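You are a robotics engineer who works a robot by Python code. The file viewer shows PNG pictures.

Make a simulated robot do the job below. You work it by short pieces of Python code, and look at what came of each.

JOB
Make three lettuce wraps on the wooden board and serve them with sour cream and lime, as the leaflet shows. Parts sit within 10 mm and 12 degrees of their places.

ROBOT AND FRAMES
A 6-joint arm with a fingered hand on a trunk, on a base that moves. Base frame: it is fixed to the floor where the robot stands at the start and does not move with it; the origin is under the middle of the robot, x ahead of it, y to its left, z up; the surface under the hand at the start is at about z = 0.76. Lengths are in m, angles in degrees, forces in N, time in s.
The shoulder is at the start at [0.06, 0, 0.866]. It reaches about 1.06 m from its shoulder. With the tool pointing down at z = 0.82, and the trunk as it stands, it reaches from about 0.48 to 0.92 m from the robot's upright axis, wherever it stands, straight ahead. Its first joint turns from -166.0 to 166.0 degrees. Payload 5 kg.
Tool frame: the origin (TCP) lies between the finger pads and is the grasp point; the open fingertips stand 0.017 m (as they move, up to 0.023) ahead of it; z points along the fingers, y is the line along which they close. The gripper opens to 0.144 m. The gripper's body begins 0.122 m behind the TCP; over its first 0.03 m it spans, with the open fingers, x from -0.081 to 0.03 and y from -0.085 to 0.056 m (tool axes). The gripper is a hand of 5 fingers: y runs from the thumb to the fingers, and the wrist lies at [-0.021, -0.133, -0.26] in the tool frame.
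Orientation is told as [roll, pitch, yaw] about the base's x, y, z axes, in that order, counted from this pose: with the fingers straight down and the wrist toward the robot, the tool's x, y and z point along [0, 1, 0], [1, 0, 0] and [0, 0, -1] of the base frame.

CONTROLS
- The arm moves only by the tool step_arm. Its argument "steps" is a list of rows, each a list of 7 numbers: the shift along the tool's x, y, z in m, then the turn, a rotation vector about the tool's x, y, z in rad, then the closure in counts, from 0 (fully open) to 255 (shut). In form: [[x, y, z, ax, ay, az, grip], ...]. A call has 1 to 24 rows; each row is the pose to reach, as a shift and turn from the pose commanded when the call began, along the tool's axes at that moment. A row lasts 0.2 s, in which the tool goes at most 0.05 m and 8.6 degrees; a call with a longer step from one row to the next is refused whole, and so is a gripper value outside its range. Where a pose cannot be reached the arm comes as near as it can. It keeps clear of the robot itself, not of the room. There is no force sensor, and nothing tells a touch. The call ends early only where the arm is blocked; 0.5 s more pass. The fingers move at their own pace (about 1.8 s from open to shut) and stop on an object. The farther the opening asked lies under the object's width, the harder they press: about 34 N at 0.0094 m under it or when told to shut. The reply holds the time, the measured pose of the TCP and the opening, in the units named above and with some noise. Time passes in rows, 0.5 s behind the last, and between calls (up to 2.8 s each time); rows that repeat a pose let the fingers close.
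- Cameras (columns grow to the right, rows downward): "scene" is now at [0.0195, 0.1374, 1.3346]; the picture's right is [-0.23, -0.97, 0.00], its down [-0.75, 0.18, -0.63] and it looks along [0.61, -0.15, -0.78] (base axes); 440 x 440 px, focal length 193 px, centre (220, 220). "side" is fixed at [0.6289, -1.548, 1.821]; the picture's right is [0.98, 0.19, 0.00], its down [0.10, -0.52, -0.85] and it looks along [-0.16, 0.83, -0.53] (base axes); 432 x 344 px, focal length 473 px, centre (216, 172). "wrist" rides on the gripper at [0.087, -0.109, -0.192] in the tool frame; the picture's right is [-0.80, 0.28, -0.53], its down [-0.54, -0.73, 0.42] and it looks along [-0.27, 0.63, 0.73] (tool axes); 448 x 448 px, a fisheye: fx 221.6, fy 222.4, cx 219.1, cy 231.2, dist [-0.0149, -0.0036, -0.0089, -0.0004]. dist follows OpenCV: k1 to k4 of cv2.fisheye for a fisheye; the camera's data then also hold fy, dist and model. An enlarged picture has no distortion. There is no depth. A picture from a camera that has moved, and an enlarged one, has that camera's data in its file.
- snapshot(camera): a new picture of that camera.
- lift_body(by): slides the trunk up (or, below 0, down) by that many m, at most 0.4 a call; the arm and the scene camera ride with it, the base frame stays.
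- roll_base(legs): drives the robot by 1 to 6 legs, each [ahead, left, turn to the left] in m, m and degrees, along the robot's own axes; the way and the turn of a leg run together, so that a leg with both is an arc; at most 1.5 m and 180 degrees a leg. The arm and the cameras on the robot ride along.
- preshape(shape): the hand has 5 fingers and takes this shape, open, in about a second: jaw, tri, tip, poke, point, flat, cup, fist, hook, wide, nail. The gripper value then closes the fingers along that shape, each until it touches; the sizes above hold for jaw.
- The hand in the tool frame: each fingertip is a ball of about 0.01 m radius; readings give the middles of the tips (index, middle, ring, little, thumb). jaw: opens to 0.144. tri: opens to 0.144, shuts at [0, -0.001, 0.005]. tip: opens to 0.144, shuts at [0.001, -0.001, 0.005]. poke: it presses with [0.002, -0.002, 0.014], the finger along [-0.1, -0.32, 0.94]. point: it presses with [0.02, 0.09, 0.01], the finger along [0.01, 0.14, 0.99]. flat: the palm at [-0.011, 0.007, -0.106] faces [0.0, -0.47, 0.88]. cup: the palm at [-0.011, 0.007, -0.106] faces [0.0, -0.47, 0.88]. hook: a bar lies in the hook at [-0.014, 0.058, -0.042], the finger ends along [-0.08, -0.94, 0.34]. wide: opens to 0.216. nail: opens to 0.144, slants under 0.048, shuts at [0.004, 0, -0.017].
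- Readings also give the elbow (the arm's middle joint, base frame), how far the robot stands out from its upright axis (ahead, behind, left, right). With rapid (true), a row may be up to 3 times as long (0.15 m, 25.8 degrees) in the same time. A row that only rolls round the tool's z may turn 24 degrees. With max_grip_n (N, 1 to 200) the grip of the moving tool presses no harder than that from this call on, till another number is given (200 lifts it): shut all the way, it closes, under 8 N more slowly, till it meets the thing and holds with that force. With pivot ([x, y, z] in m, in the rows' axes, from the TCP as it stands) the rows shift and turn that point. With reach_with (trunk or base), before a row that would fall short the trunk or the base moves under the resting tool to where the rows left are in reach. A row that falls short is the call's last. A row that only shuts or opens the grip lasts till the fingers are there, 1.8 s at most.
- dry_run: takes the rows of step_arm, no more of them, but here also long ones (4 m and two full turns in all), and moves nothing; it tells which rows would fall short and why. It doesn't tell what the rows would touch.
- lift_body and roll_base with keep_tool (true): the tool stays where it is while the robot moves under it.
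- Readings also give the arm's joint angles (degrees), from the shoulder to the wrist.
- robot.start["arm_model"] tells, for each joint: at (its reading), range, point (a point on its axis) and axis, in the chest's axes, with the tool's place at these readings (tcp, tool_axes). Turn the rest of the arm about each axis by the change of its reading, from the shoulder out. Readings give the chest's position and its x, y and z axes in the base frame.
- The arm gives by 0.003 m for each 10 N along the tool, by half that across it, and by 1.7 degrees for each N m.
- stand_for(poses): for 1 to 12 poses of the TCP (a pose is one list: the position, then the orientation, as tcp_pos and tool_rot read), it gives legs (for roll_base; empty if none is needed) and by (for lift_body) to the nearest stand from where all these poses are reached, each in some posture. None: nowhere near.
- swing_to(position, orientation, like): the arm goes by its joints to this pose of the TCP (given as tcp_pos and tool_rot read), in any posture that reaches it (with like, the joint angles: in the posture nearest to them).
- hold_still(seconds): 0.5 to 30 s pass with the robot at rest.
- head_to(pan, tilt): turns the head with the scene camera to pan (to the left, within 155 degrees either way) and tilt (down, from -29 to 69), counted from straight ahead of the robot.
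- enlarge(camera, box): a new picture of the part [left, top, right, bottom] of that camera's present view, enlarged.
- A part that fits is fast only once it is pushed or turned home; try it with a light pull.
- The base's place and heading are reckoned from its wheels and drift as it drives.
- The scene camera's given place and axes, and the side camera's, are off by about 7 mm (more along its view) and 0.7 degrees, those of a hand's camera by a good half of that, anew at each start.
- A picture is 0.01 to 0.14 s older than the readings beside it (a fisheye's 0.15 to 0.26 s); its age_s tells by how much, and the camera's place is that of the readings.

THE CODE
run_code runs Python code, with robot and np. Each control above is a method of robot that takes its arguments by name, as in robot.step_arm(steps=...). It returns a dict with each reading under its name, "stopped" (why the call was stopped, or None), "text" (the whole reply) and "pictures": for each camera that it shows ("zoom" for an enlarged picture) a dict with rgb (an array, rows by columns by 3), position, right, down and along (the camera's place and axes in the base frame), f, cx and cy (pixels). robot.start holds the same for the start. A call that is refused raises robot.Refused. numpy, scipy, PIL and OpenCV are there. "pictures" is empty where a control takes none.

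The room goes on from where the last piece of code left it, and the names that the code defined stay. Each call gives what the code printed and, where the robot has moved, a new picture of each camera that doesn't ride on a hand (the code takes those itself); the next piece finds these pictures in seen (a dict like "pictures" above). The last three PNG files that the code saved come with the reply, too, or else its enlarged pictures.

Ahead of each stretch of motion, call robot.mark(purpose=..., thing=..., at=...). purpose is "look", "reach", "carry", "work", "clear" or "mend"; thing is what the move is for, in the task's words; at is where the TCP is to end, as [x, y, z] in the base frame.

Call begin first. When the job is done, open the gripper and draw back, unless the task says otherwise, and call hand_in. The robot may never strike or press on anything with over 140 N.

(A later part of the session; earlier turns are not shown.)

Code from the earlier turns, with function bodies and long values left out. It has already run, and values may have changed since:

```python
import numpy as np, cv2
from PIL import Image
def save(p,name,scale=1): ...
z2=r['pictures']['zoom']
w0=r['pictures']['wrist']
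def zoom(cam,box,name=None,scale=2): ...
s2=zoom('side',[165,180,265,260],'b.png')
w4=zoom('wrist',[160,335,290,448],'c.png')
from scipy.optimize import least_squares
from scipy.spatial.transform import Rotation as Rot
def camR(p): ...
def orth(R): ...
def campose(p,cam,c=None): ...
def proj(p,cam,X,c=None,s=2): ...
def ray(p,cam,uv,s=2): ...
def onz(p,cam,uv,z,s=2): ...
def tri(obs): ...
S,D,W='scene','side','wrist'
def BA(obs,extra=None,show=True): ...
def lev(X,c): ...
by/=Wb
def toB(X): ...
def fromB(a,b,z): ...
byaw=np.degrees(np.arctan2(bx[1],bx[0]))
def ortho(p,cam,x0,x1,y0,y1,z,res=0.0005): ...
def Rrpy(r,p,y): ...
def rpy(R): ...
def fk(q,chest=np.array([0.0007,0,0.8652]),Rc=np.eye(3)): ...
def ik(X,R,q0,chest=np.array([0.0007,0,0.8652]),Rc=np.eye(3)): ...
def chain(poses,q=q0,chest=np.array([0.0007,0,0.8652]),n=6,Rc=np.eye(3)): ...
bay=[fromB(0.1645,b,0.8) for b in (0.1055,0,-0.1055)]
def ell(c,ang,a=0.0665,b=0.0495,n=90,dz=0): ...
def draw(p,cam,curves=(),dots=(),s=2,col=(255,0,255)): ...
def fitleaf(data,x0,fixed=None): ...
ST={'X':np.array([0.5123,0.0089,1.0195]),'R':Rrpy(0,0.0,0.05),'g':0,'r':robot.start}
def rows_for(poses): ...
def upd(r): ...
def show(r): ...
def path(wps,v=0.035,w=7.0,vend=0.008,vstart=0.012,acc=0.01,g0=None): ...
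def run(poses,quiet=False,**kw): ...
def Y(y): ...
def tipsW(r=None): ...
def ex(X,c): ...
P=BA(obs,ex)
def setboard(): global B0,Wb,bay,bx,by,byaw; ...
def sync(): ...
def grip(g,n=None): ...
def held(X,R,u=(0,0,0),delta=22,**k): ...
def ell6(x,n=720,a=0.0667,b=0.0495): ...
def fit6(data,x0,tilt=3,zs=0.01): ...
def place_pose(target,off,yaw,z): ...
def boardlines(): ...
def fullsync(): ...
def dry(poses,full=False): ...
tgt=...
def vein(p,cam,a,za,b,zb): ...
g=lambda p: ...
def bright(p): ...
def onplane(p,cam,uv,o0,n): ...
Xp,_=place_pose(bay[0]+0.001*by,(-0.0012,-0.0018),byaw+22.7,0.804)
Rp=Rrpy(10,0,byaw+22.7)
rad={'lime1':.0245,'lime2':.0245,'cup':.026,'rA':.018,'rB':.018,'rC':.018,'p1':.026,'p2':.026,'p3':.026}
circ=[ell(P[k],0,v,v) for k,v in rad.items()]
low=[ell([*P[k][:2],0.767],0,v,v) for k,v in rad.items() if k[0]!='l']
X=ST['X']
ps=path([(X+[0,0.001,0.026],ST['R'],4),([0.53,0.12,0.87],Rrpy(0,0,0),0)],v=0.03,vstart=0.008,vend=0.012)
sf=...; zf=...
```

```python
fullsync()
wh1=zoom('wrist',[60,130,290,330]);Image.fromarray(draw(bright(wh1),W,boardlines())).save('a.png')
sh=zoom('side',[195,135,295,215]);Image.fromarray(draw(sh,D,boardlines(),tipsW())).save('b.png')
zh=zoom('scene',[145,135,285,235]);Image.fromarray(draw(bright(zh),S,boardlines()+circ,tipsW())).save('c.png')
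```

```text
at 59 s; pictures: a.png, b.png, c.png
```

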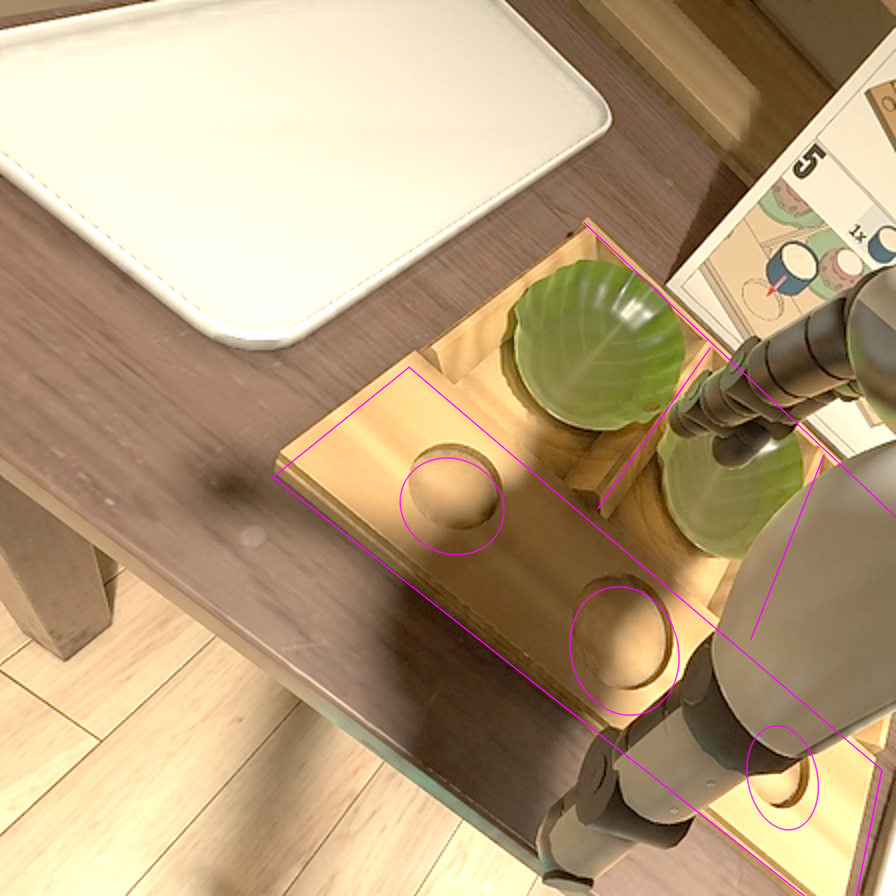

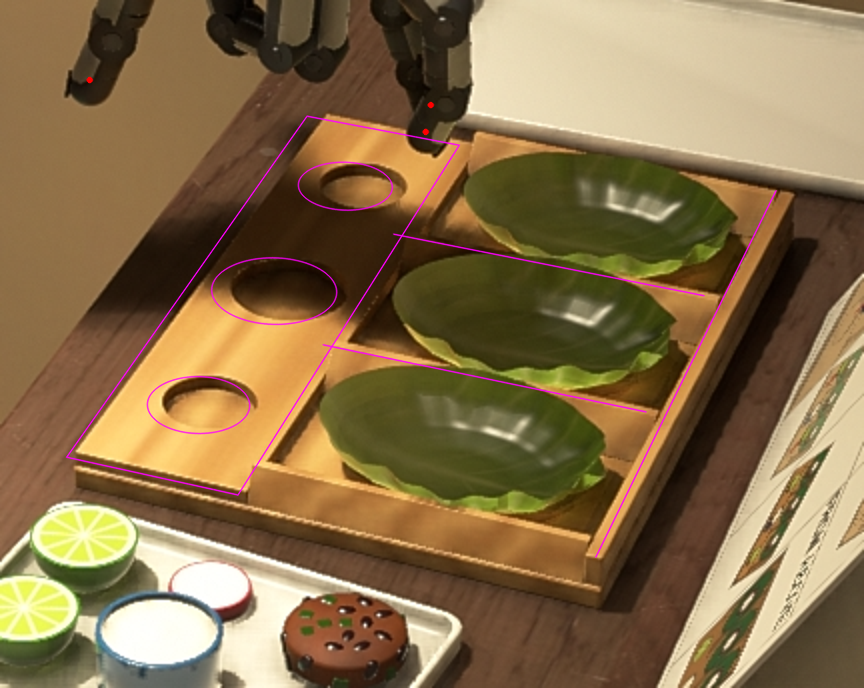

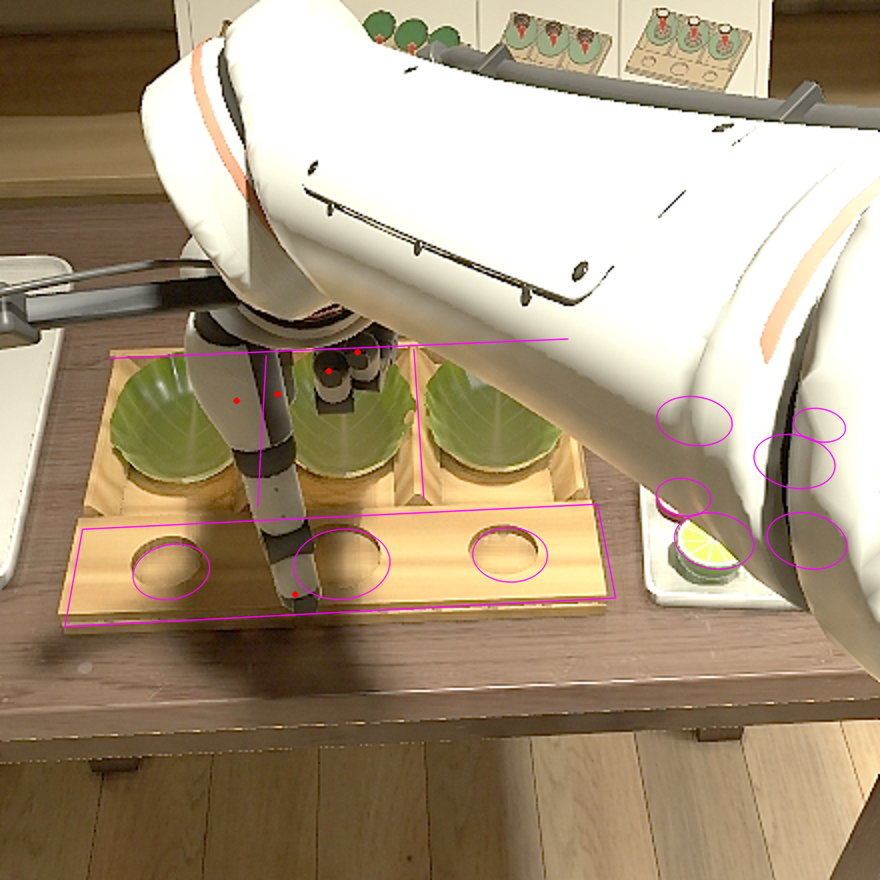

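```python
bkeys=('bFL','bFR','bBL','bBR','hL','hM','hR','rg1')
def refit_board(data):
    c=np.mean([P[k] for k in bkeys],0)
    def T(x,X): return c+Rot.from_euler('z',x[2],degrees=True).apply(X-c)+[x[0],x[1],0]
    f=lambda x:np.concatenate([proj(p,cam,T(x,P[k]))[0]-uv for p,cam,d in data for k,uv in d.items()])
    s=least_squares(f,[0,0,0],x_scale=[.001,.001,.2],loss='soft_l1'); print(s.x.round(4),s.fun.round(1))
    for k in bkeys: P[k]=T(s.x,P[k])
    setboard()
refit_board([(sh,D,dict(bFL=(327,114),bFR=(75,455),bBL=(793,193),bBR=(599,558),hL=(363,186),hM=(288,290),hR=(209,402))),
 (zf,S,dict(hL=(328,775),hM=(721,761),bBL=(191,220))),
 (zh,S,dict(bFL=(59,614),bFR=(606,596),hL=(168,562),hR=(505,549),bBL=(111,351))),
 (wh1,W,dict(bFL=(279,454),hL=(455,487),hM=(626,632),bBL=(586,217)))])
tgt=[ell([*b[:2],0.799],byaw) for b in bay]
xl=fit6([(zf,S,[(380,228),(330,240),(270,270),(225,315),(200,390),(193,430),(200,478),(235,515),(290,558),(360,570),(430,552),(480,510),(505,465),(528,425),(440,233)]),
  (wh1,W,[(515,312),(535,280),(585,260),(630,268),(670,300),(685,350),(670,395),(635,422),(590,429),(545,410),(518,365)])],[*bay[0][:2],0.799,byaw,0,0])
print('left',toB(xl[:3]).round(4),xl[3:]-[byaw,0,0],vein(zf,S,(380,500),0.777,(383,230),0.796)[0]-byaw)
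xm=fit6([(zf,S,[(720,217),(660,228),(610,265),(575,320),(560,400),(570,470),(600,495),(660,540),(730,556),(800,535),(860,470),(860,290),(810,240)]),
  (sh,D,[(392,290),(410,268),(470,255),(540,257),(600,270),(650,295),(672,320),(660,352),(600,370),(520,368),(450,342),(410,318)])],[*bay[1][:2],0.799,byaw,0,0])
print('mid',toB(xm[:3]).round(4),xm[3:]-[byaw,0,0],vein(zf,S,(728,490),0.777,(724,320),0.777)[0]-byaw)
Image.fromarray(draw(bright(zf),S,tgt+boardlines())).save('a.png')
Image.fromarray(draw(bright(sf),D,tgt+boardlines())).save('b.png')
robot.mark(purpose='reach',thing='first bean patty',at=[*P['p1'][:2],0.79])
r=upd(robot.preshape(shape='tip')); show(r)
```

```text
[ 0.0064  0.0015 -1.1856] [ 0.3  0.9  0.9 -1.9  1.   1.   1.5  0.9  0.3 -0.7  0.6 -1.   0.3 -0.
 -1.5  1.7 -0.5  1.3  0.7  2.   0.   1.1  1.3 -0.5 -1.7  0.2 -1.6  1.4
 -0.2 -0.4  3.   0.6  3.5  0.6  0.4  1.4  4.6 -0.2]
-10.602019128684786 0.3322557076043349 [[0.5137, 0.1691, 0.8], [0.4943, 0.0659, 0.8], [0.475, -0.0373, 0.8]]
left [0.1685 0.1044 0.7937] [-0.06211855  1.38019616 -1.17122172] 2.102019128684786
mid [ 0.1628 -0.0023  0.8006] [ 1.49261173 -1.21396384  0.71866369] 0.5020191286847862
t 60.0 tcp [0.3508, 0.1185, 0.8698] rot [0.2, -0.2, -0.1] open 0.1343 stopped None
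  cmd [0.3518 0.1197 0.8702] [ 0.1 -0.2 -0.1] q [-16.1, -14.9, 0.0, 122.7, -27.1, 43.1, 14.7] chest [-0.1782, -0.0007, 0.8654]
  tips [[0.0004, 0.0772, 0.0052], [-0.0129, -0.0052, -0.0656], [-0.0362, -0.0102, -0.0781], [-0.0515, -0.0109, -0.0876], [0.0003, -0.0829, 0.0028]]
at 60 s; pictures: scene, side, a.png, b.png
```

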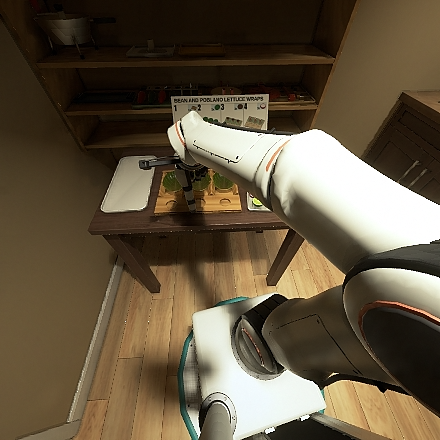

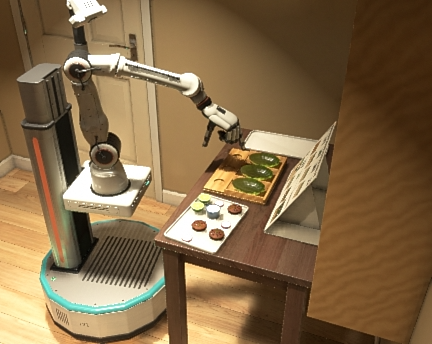

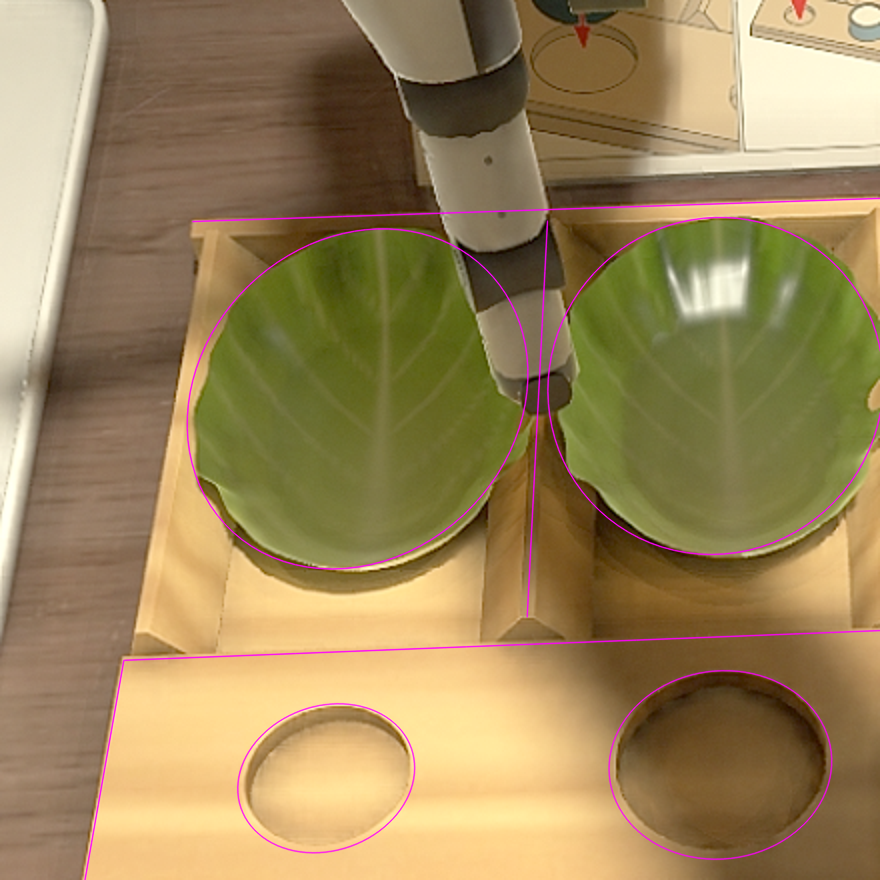

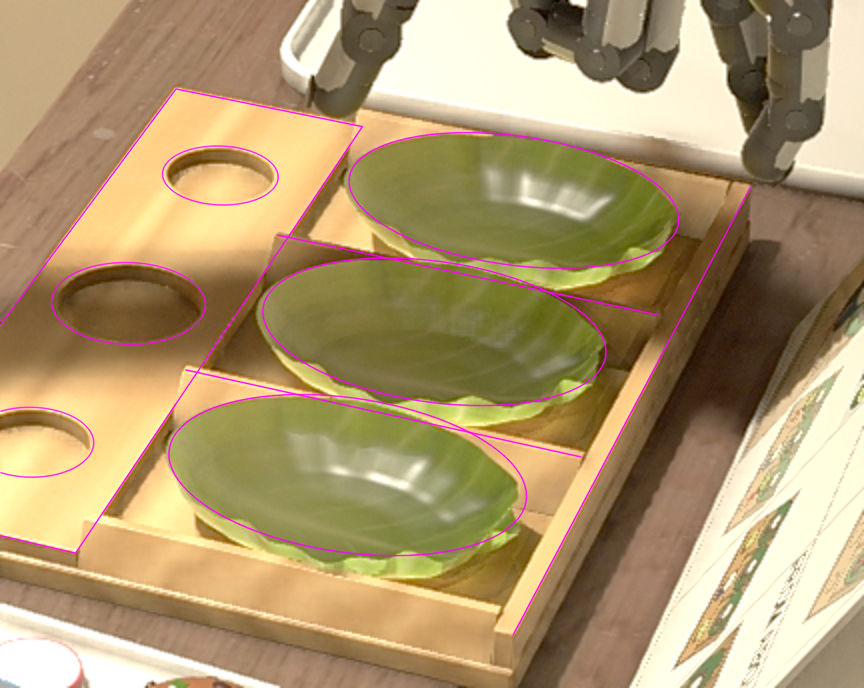

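```python
ST['X']=np.array([0.3513,0.1191,0.870]); ST['R']=Rrpy(0.1,-0.2,-0.1)
def G(o): return int(round(255*(1-o/0.144)))
Hp=np.array([*P['p1'][:2],0.822])
ps=path([([0.41,-0.06,0.87],Y(-38),G(0.09)),(Hp,Y(-60),G(0.062))],v=0.04,w=7.5); print(len(ps))
if dry(ps+[(Hp-[0,0,0.035],Y(-60),G(0.062))]):
    robot.mark(purpose='reach',thing='first bean patty',at=[*P['p1'][:2],0.79])
    r=run(ps)
    def balls(r=None):
        T=tipsW(r); return [ell(T[i],0,0.01,0.01) for i in (0,4)]
    wi=zoom('wrist',[135,215,295,385]);Image.fromarray(draw(wi,W,circ+balls(),tipsW()[[0,4]])).save('a.png')
    si=zoom('side',[200,175,265,227]);Image.fromarray(draw(si,D,circ,tipsW()[[0,4]])).save('b.png')
    zi=zoom('scene',[235,165,305,235]);Image.fromarray(draw(zi,S,circ,tipsW()[[0,4]])).save('c.png')
```

```text
13
dry: every row is in reach
t 65.7 tcp [0.4446, -0.176, 0.8187] rot [0.0, 0.3, -59.7] open 0.0606 stopped None
  cmd [ 0.4428 -0.1744  0.822 ] [  0.   0. -60.] q [8.6, 8.5, 0.0, 105.0, -53.3, 56.5, 57.5] chest [-0.1777, -0.0011, 0.8654]
  tips [[0.0014, 0.0391, 0.0049], [-0.0129, -0.005, -0.0682], [-0.0348, -0.0099, -0.0787], [-0.0512, -0.0114, -0.0879], [0.0004, -0.0418, 0.0035]]
at 66 s; pictures: scene, side, a.png, b.png, c.png
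```

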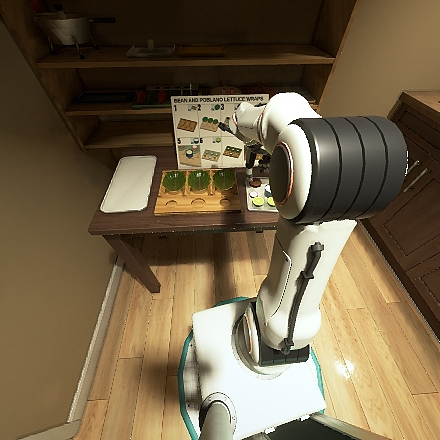

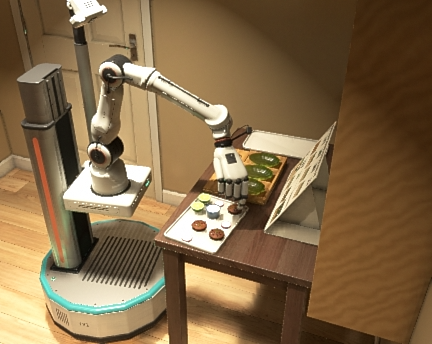

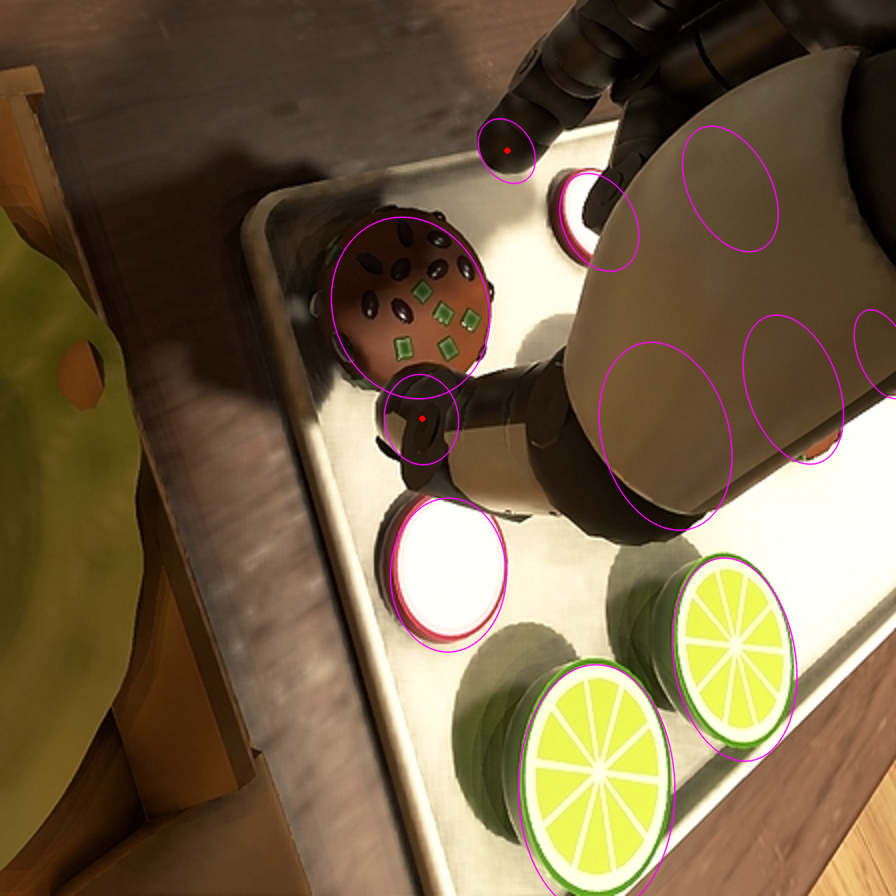

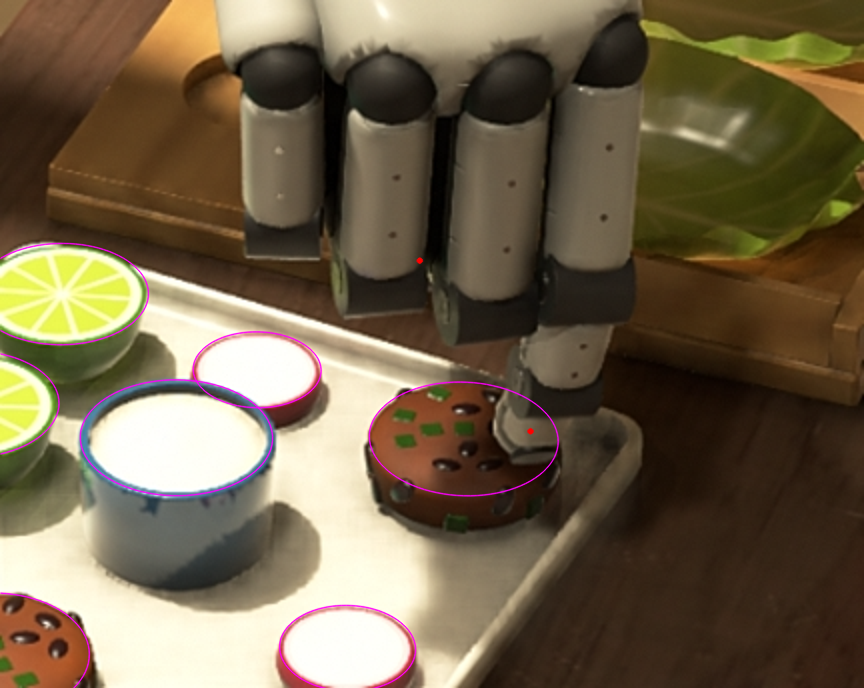

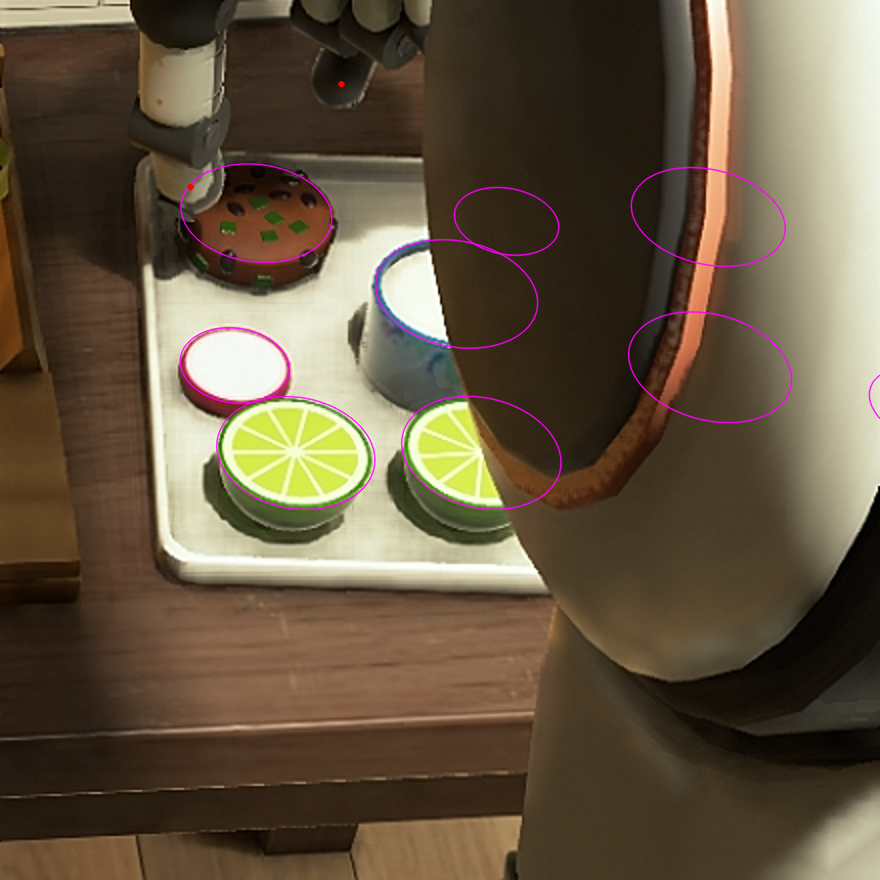

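```python
import re,ast
def cmdpose():
    t=robot.dry_run(steps=[[0,0,0,0,0,0,ST['g']]])['text']
    T=np.array(ast.literal_eval(re.search(r'base frame\): (\[\[.*\]\])',t).group(1)))
    F=np.array(ST['r']['fingertips'])
    return (T-F@ST['R'].T).mean(0),(T-F@ST['R'].T).std(0)
print(cmdpose(),cmdpose())
def tcp_from_cam(p):
    Rc=orth(camR(p)); Rt=Rc@Rct.T; return np.array(p['position'])-Rt@pct, rpy(Rt)
Rs=Rrpy(0,0.03,0.05); Rct=Rs.T@orth(camR(w0)); pct=np.array([0.087,-0.109,-0.192])
print(tcp_from_cam(w0),tcp_from_cam(wi),tcp_from_cam(robot.snapshot(camera='wrist')['pictures']['wrist']))
for k,uv in (('lime1',(599,773)),('lime2',(736,646)),('rA',(452,567)),('p1',(414,297))): print(k,(onz(wi,W,uv,P[k][2])-P[k]).round(4))
print(tri([(wi,W,(599,773)),(si,D,(62,293)),(zi,S,(295,452))]),P['lime1'])
```

```text
(array([ 0.44411821, -0.17491295,  0.82092   ]), array([0.00035955, 0.0003799 , 0.00027129])) (array([ 0.44411821, -0.17491295,  0.82092   ]), array([0.00035955, 0.0003799 , 0.00027129]))
(array([0.51357533, 0.00929507, 1.01994295]), array([-1.39459868e-15,  3.00000000e-02,  5.00000000e-02])) (array([ 0.44674071, -0.17629424,  0.8206406 ]), array([  0.07290106,   0.44931102, -59.65243406])) (array([ 0.44674071, -0.17629424,  0.8206406 ]), array([  0.07290106,   0.44931102, -59.65243406]))
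lime1 [ 0.0017 -0.0011  0.    ]
lime2 [ 0.0016 -0.0014  0.    ]
rA [ 0.0007 -0.0012  0.    ]
p1 [ 0.0017 -0.0012  0.    ]
[ 0.3232834  -0.14285615  0.79117116] [ 0.32255679 -0.14234851  0.79133998]
at 66 s; pictures: scene, side
```

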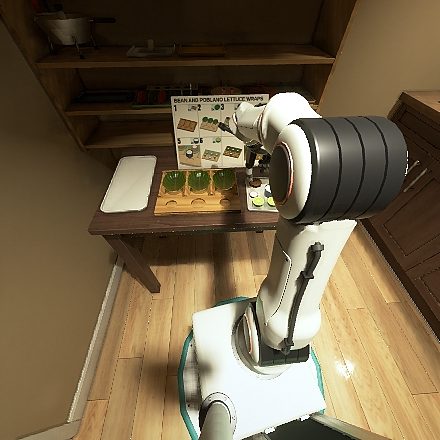

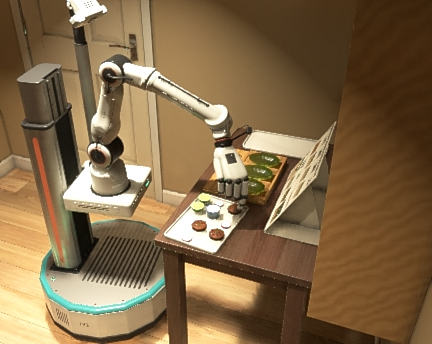

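```python
def resync(v=False):
    def tp(d):
        t=robot.dry_run(steps=[[*d,0,0,0,ST['g']]])['text']
        return np.array(ast.literal_eval(re.search(r'base frame\): (\[\[.*\]\])',t).group(1)))
    T=tp([0,0,0]); ex_=(tp([1.5,0,0])-T).mean(0)/1.5; ey_=(tp([0,1.5,0])-T).mean(0)/1.5
    R=orth(np.array([ex_,ey_,np.cross(ex_,ey_)]).T); X=(T-np.array(ST['r']['fingertips'])@R.T).mean(0)
    if v: print('resync',(X-ST['X']).round(4),rpy(R).round(2))
    if np.linalg.norm(X-ST['X'])<0.01: ST['X'],ST['R']=X,R
resync(True)
for k in rad: P[k]=P[k]+[0.001,-0.0007,0]
def pinch_pose(c,yaw,z,off=(0.0009,-0.0013)): return place_pose(c,off,yaw,z)
Xg,Rg=pinch_pose(P['p1'],-60,0.7845)
robot.mark(purpose='reach',thing='first bean patty',at=Xg.tolist())
r=run(path([(Xg+[0,0,0.02],Rg,ST['g']),(Xg,Rg,ST['g'])],v=0.018,vend=0.004,acc=0.007))
si=zoom('side',[210,185,260,225]);Image.fromarray(draw(bright(si),D,circ,tipsW()[[0,4]])).save('a.png')
wi=zoom('wrist',[160,235,260,335]);Image.fromarray(draw(bright(wi),W,balls(),tipsW()[[0,4]])).save('b.png')
zi=zoom('scene',[240,165,280,205]);Image.fromarray(draw(bright(zi),S,circ,tipsW()[[0,4]])).save('c.png')
```

```text
resync [ 0.0013 -0.0004 -0.0011] [ 4.000e-02  8.000e-02 -5.991e+01]
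!! time_s: 67.0
tcp_pos: [0.4433, -0.1761, 0.7908]
tool_rot: [0.5, 0.5, -60.0]
opening: 0.0611
shape: tip
fingertips: [[-0.0001, 0.0404, 0.0063], [-0.0129, -0.0054, -0.0671], [-0.0348, -0.0099, -0.0787], [-0.0512, -0.0114, -0.0879], [0.0004, -0.0418, 0.0035]]
joint angles: [8.8, 10.1, 0.0, 107.6, -54.4, 52.3, 62.6]
elbow: [-0.0185, -0.0155, 1.2089]
joints allow a turn about the tool's z of: [120.0, -30.0]
trunk travel left (down, up): [-0.275, 0.315]
robot x, y, heading: [-0.1784, -0.0008, 0.2]
stands out: [0.678, 0.319, 0.319, 0.319]
chest position: [-0.1784, -0.0005, 0.8664]
chest axes: [[1.0, -0.0006, -0.0002], [0.0006, 1.0, -0.0002], [0.0002, 0.0002, 1.0]]
head pan, tilt: [-13.5, 50.9]
at 67 s; pictures: scene, side, a.png, b.png, c.png
```

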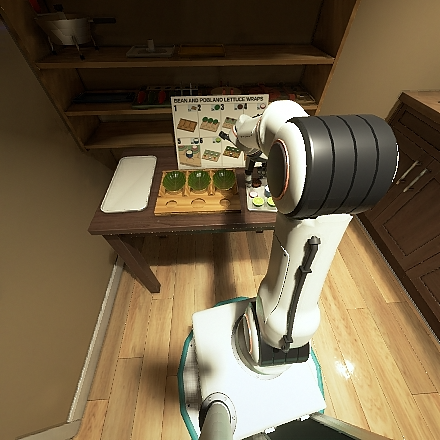

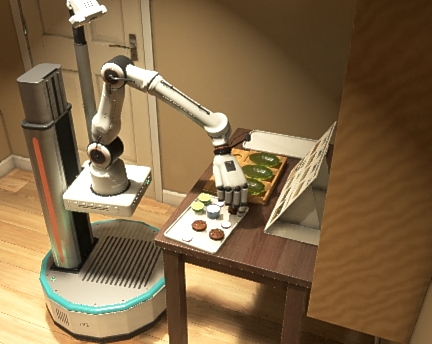

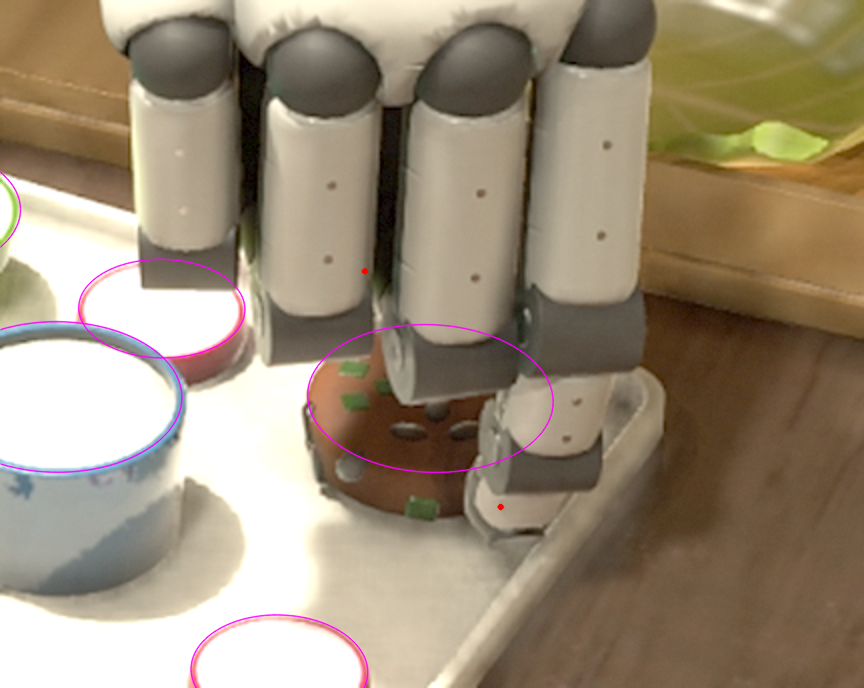

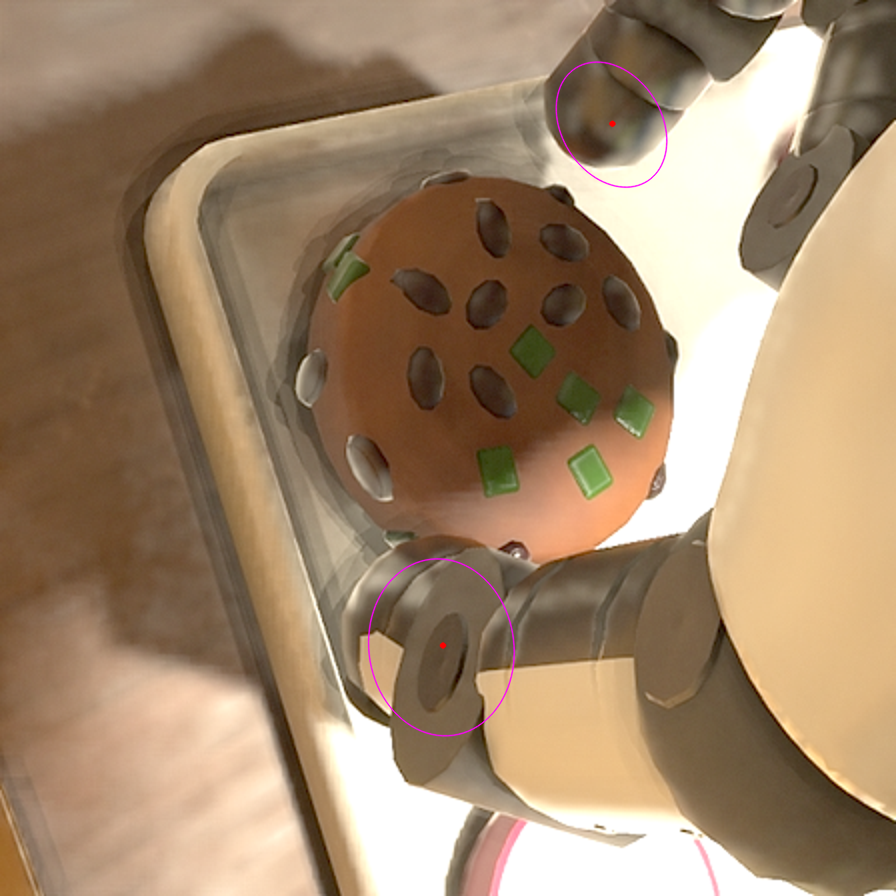

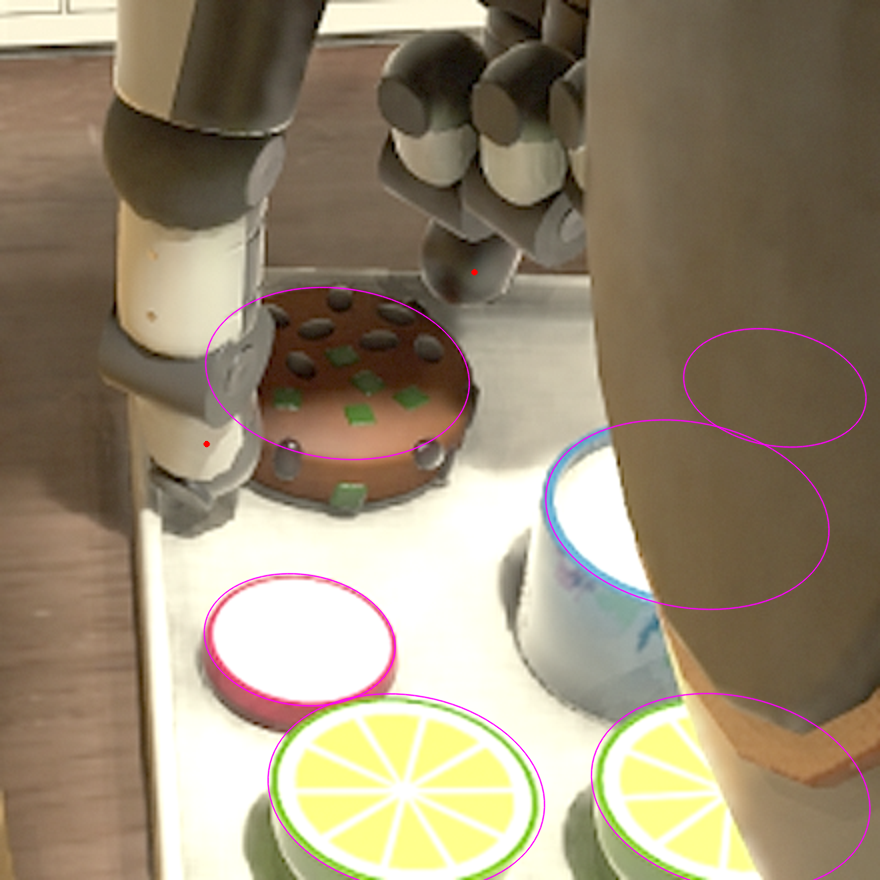

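```python
def line3(a,b):
    ns=[];os=[]
    for p,cam,u1,u2 in (a,b):
        o,d1=ray(p,cam,u1);_,d2=ray(p,cam,u2);n=np.cross(d1,d2);ns.append(n/np.linalg.norm(n));os.append(o)
    p,cam,u1,u2=a;return [onplane(p,cam,u,os[1],ns[1]).round(4) for u in (u1,u2)]
print('left outer',line3((wi,W,(147,240),(360,890)),(si,D,(0,178),(130,215))))
print('back outer',line3((wi,W,(215,140),(540,78)),(zi,S,(265,268),(588,276))))
for z in (0.774,0.778):
  print(z,'left inner',onz(wi,W,(200,230),z).round(4),onz(wi,W,(335,690),z).round(4),'back inner',onz(wi,W,(240,168),z).round(4),onz(wi,W,(500,110),z).round(4))
print(tipsW()[[0,4]].round(4))
zj=zoom('scene',[250,168,270,188]);Image.fromarray(draw(bright(zj),S,[],tipsW()[[0,4]])).save('c.png')
wj=zoom('wrist',[200,232,245,272]);Image.fromarray(draw(bright(wj),W,[],tipsW()[[0,4]])).save('b.png')
print(tcp_from_cam(wj))
```

```text
left outer [array([ 0.484 , -0.1415,  0.7743]), array([ 0.4048, -0.121 ,  0.7741])]
back outer [array([ 0.4912, -0.158 ,  0.774 ]), array([ 0.4754, -0.2122,  0.7745])]
0.774 left inner [ 0.4816 -0.1489  0.774 ] [ 0.4244 -0.1314  0.774 ] back inner [ 0.4862 -0.1589  0.774 ] [ 0.4744 -0.2025  0.774 ]
0.778 left inner [ 0.4813 -0.1467  0.778 ] [ 0.4252 -0.1296  0.778 ] back inner [ 0.4858 -0.1566  0.778 ] [ 0.4743 -0.1992  0.778 ]
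[[ 0.4634 -0.2111  0.7841]
 [ 0.4228 -0.1397  0.7877]]
(array([ 0.44545222, -0.1765021 ,  0.7905393 ]), array([  0.46256193,   0.56452605, -59.9139302 ]))
at 67 s; pictures: c.png, b.png
```

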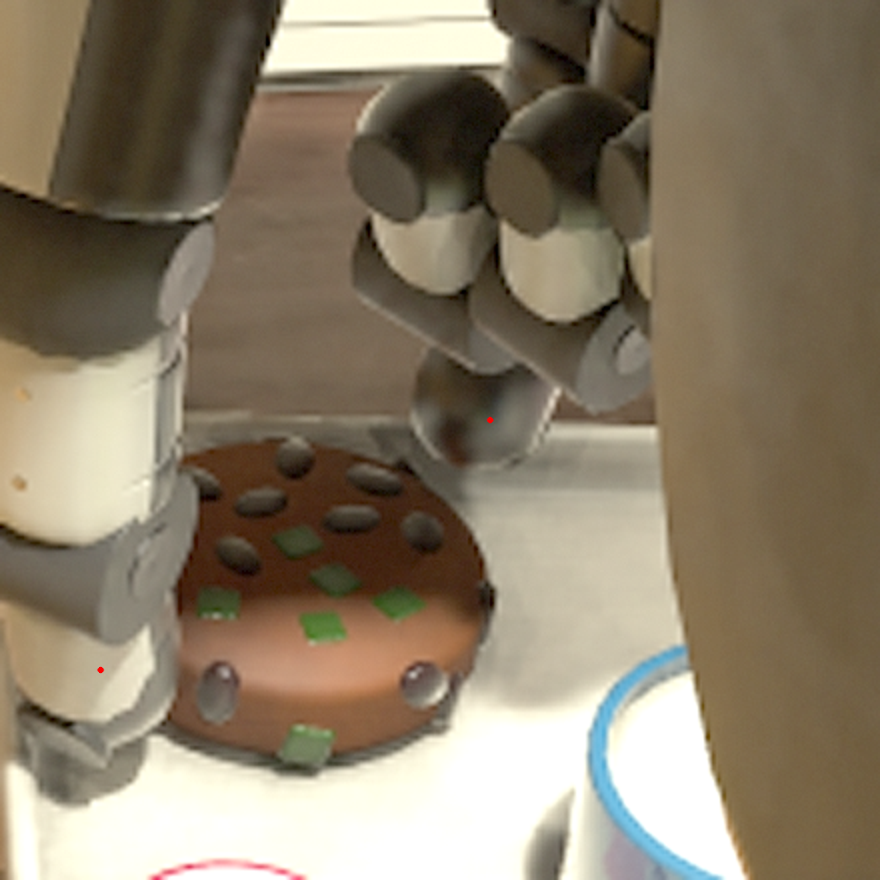

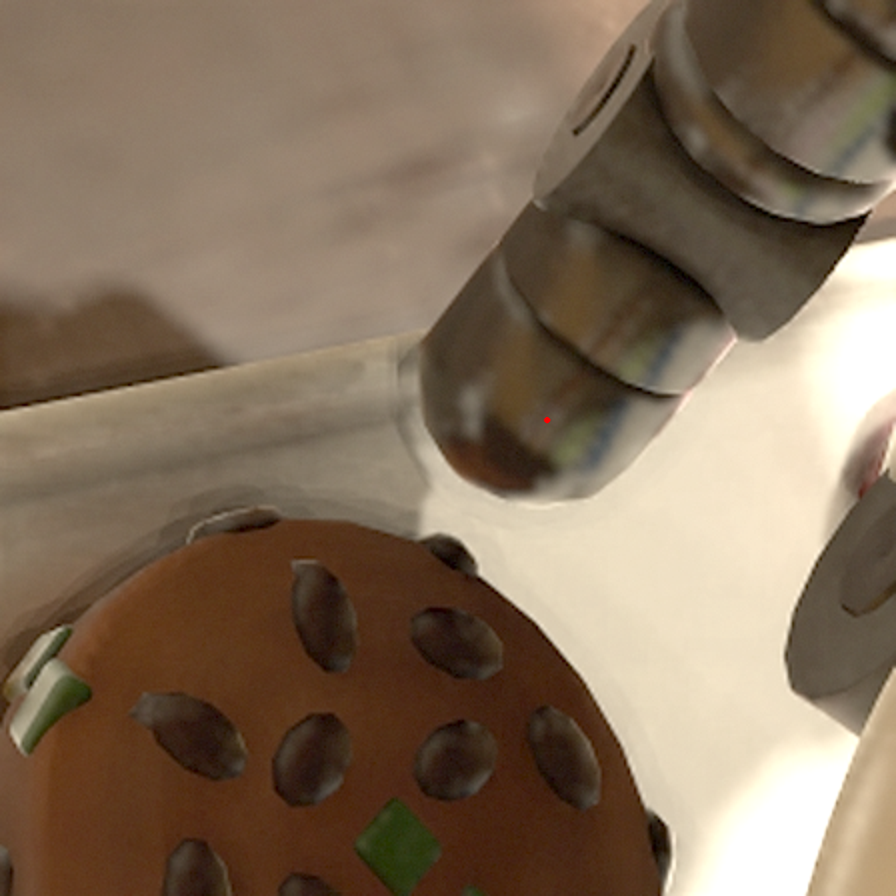

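```python
robot.mark(purpose='mend',thing='first bean patty',at=Xg.tolist())
sh_=np.array([np.cos(np.radians(209.5)),np.sin(np.radians(209.5)),0])*0.0012
Xg2=Xg+sh_+[0,0,0.001]; g=G(0.0545)
r=run([(Xg2+[0,0,0.006],Rg,ST['g']),(Xg2+[0,0,0.006],Rg,g),(Xg2+[0,0,0.004],Rg,g),(Xg2+[0,0,0.002],Rg,g),(Xg2,Rg,g)])
si=zoom('side',[210,185,260,225]);Image.fromarray(draw(bright(si),D,circ,tipsW()[[0,4]])).save('a.png')
wi=zoom('wrist',[160,235,260,335]);Image.fromarray(draw(bright(wi),W,balls(),tipsW()[[0,4]])).save('b.png')
```

```text
t 68.5 tcp [0.4429, -0.1783, 0.7857] rot [0.3, 0.0, -60.1] open 0.0544 stopped None
  cmd [ 0.4426 -0.1773  0.7855] [  0.   0. -60.] q [8.6, 10.1, 0.0, 108.4, -55.7, 51.9, 64.1] chest [-0.1779, -0.0006, 0.8662]
  tips [[-0.0002, 0.0373, 0.0062], [-0.012, -0.0067, -0.0669], [-0.0348, -0.0099, -0.0787], [-0.0512, -0.0114, -0.0879], [-0.0001, -0.0389, 0.0041]]
at 69 s; pictures: scene, side, a.png, b.png
```

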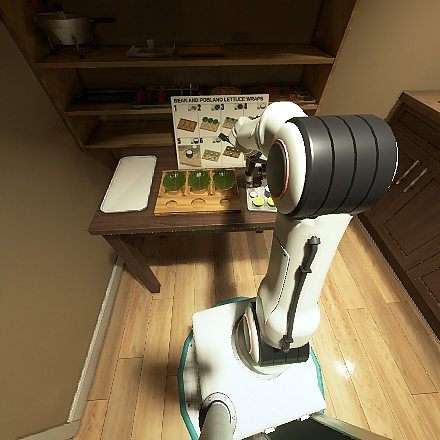

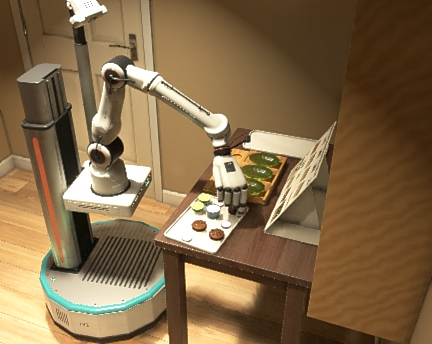

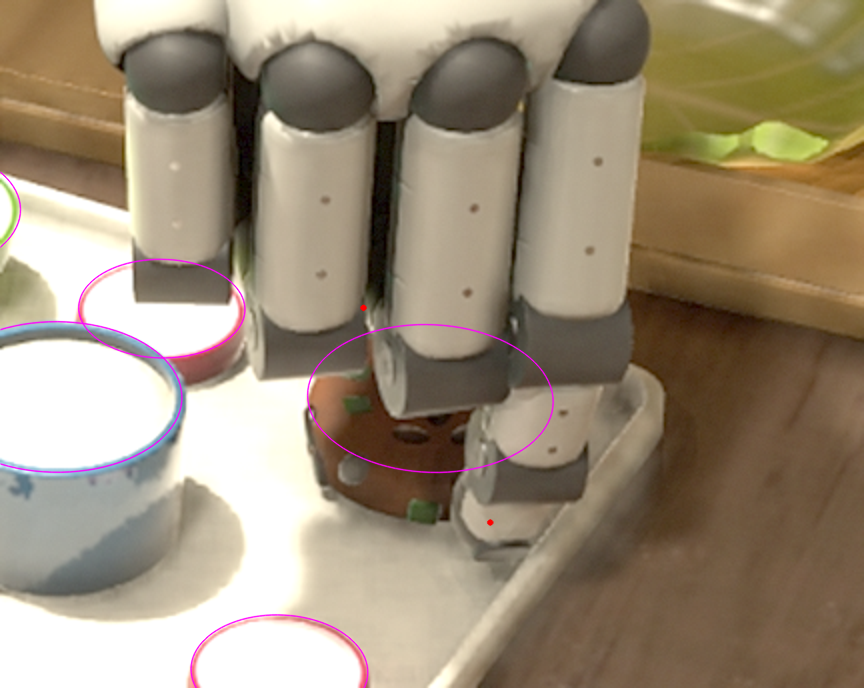

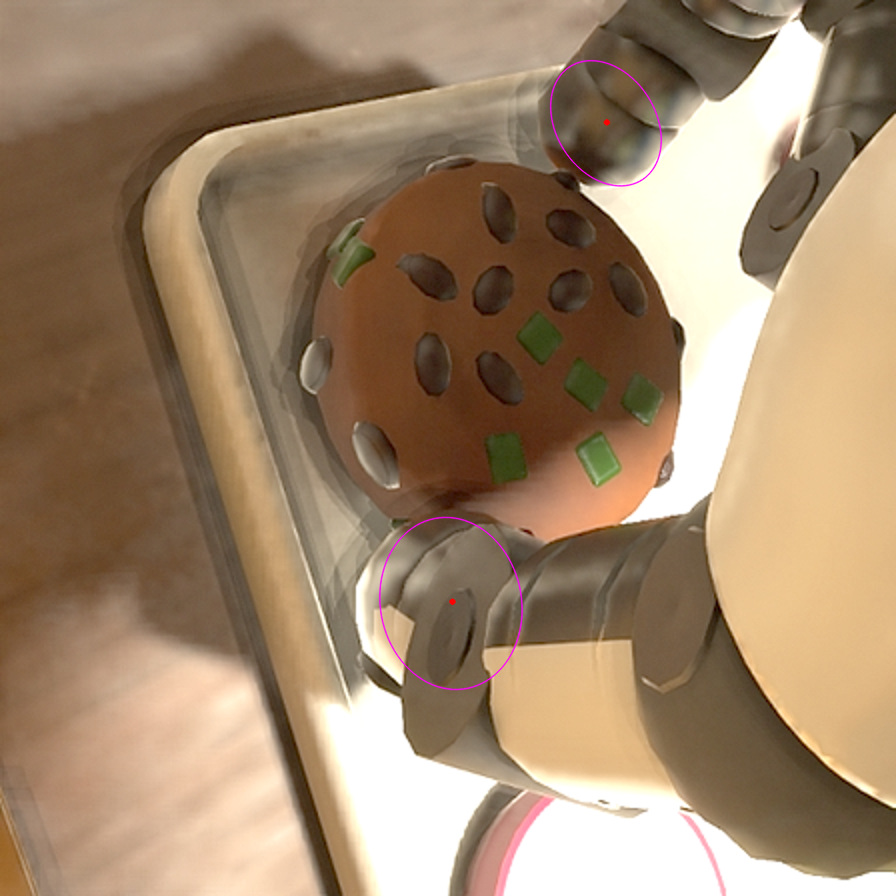

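```python
robot.mark(purpose='reach',thing='first bean patty',at=ST['X'].tolist())
r=grip(255,6)
robot.mark(purpose='carry',thing='first bean patty',at=[*bay[0][:2],0.795])
r=run(path([(ST['X']+[0,0,0.045],Rg,255)],v=0.02,vstart=0.005,acc=0.006))
def disc(r,off,rr,h=None):
    X,R=np.array(r['tcp_pos']),Rrpy(*r['tool_rot']); c=X+R@np.array(off)
    return [ell(c,0,rr,rr)]+([ell(c-[0,0,h],0,rr,rr)] if h else [])
c=disc(r,(0,-0.001,0.003),0.026,0.015)
si=zoom('side',[210,178,260,218]);Image.fromarray(draw(bright(si),D,c,tipsW()[[0,4]])).save('a.png')
wi=zoom('wrist',[160,235,260,335]);Image.fromarray(draw(bright(wi),W,c,tipsW()[[0,4]])).save('b.png')
zi=zoom('scene',[240,160,280,200]);Image.fromarray(draw(bright(zi),S,c,tipsW()[[0,4]])).save('c.png')
```

```text
t 69.6 tcp [0.4432, -0.1776, 0.7846] rot [0.3, 0.1, -60.1] open 0.0487 stopped None
  cmd [ 0.4426 -0.1773  0.7855] [  0.   0. -60.] q [8.7, 10.2, 0.0, 108.3, -55.5, 51.9, 64.0] chest [-0.1775, -0.0005, 0.8656]
  tips [[0.001, 0.033, 0.0047], [-0.0118, -0.0037, -0.0749], [-0.0354, -0.0095, -0.0852], [-0.0506, -0.0112, -0.0942], [0.0002, -0.0357, 0.0041]]
t 71.1 tcp [0.4447, -0.1775, 0.8299] rot [0.2, 0.0, -60.1] open 0.0461 stopped None
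  cmd [ 0.4426 -0.1773  0.8305] [  0.   0. -60.] q [8.6, 7.7, 0.0, 104.7, -53.6, 57.3, 57.1] chest [-0.1775, -0.0005, 0.8656]
  tips [[0.0003, 0.0327, 0.0054], [-0.012, -0.0034, -0.0843], [-0.0359, -0.0061, -0.0933], [-0.0522, -0.008, -0.1005], [-0.0014, -0.0369, 0.0039]]
at 71 s; pictures: scene, side, a.png, b.png, c.png
```

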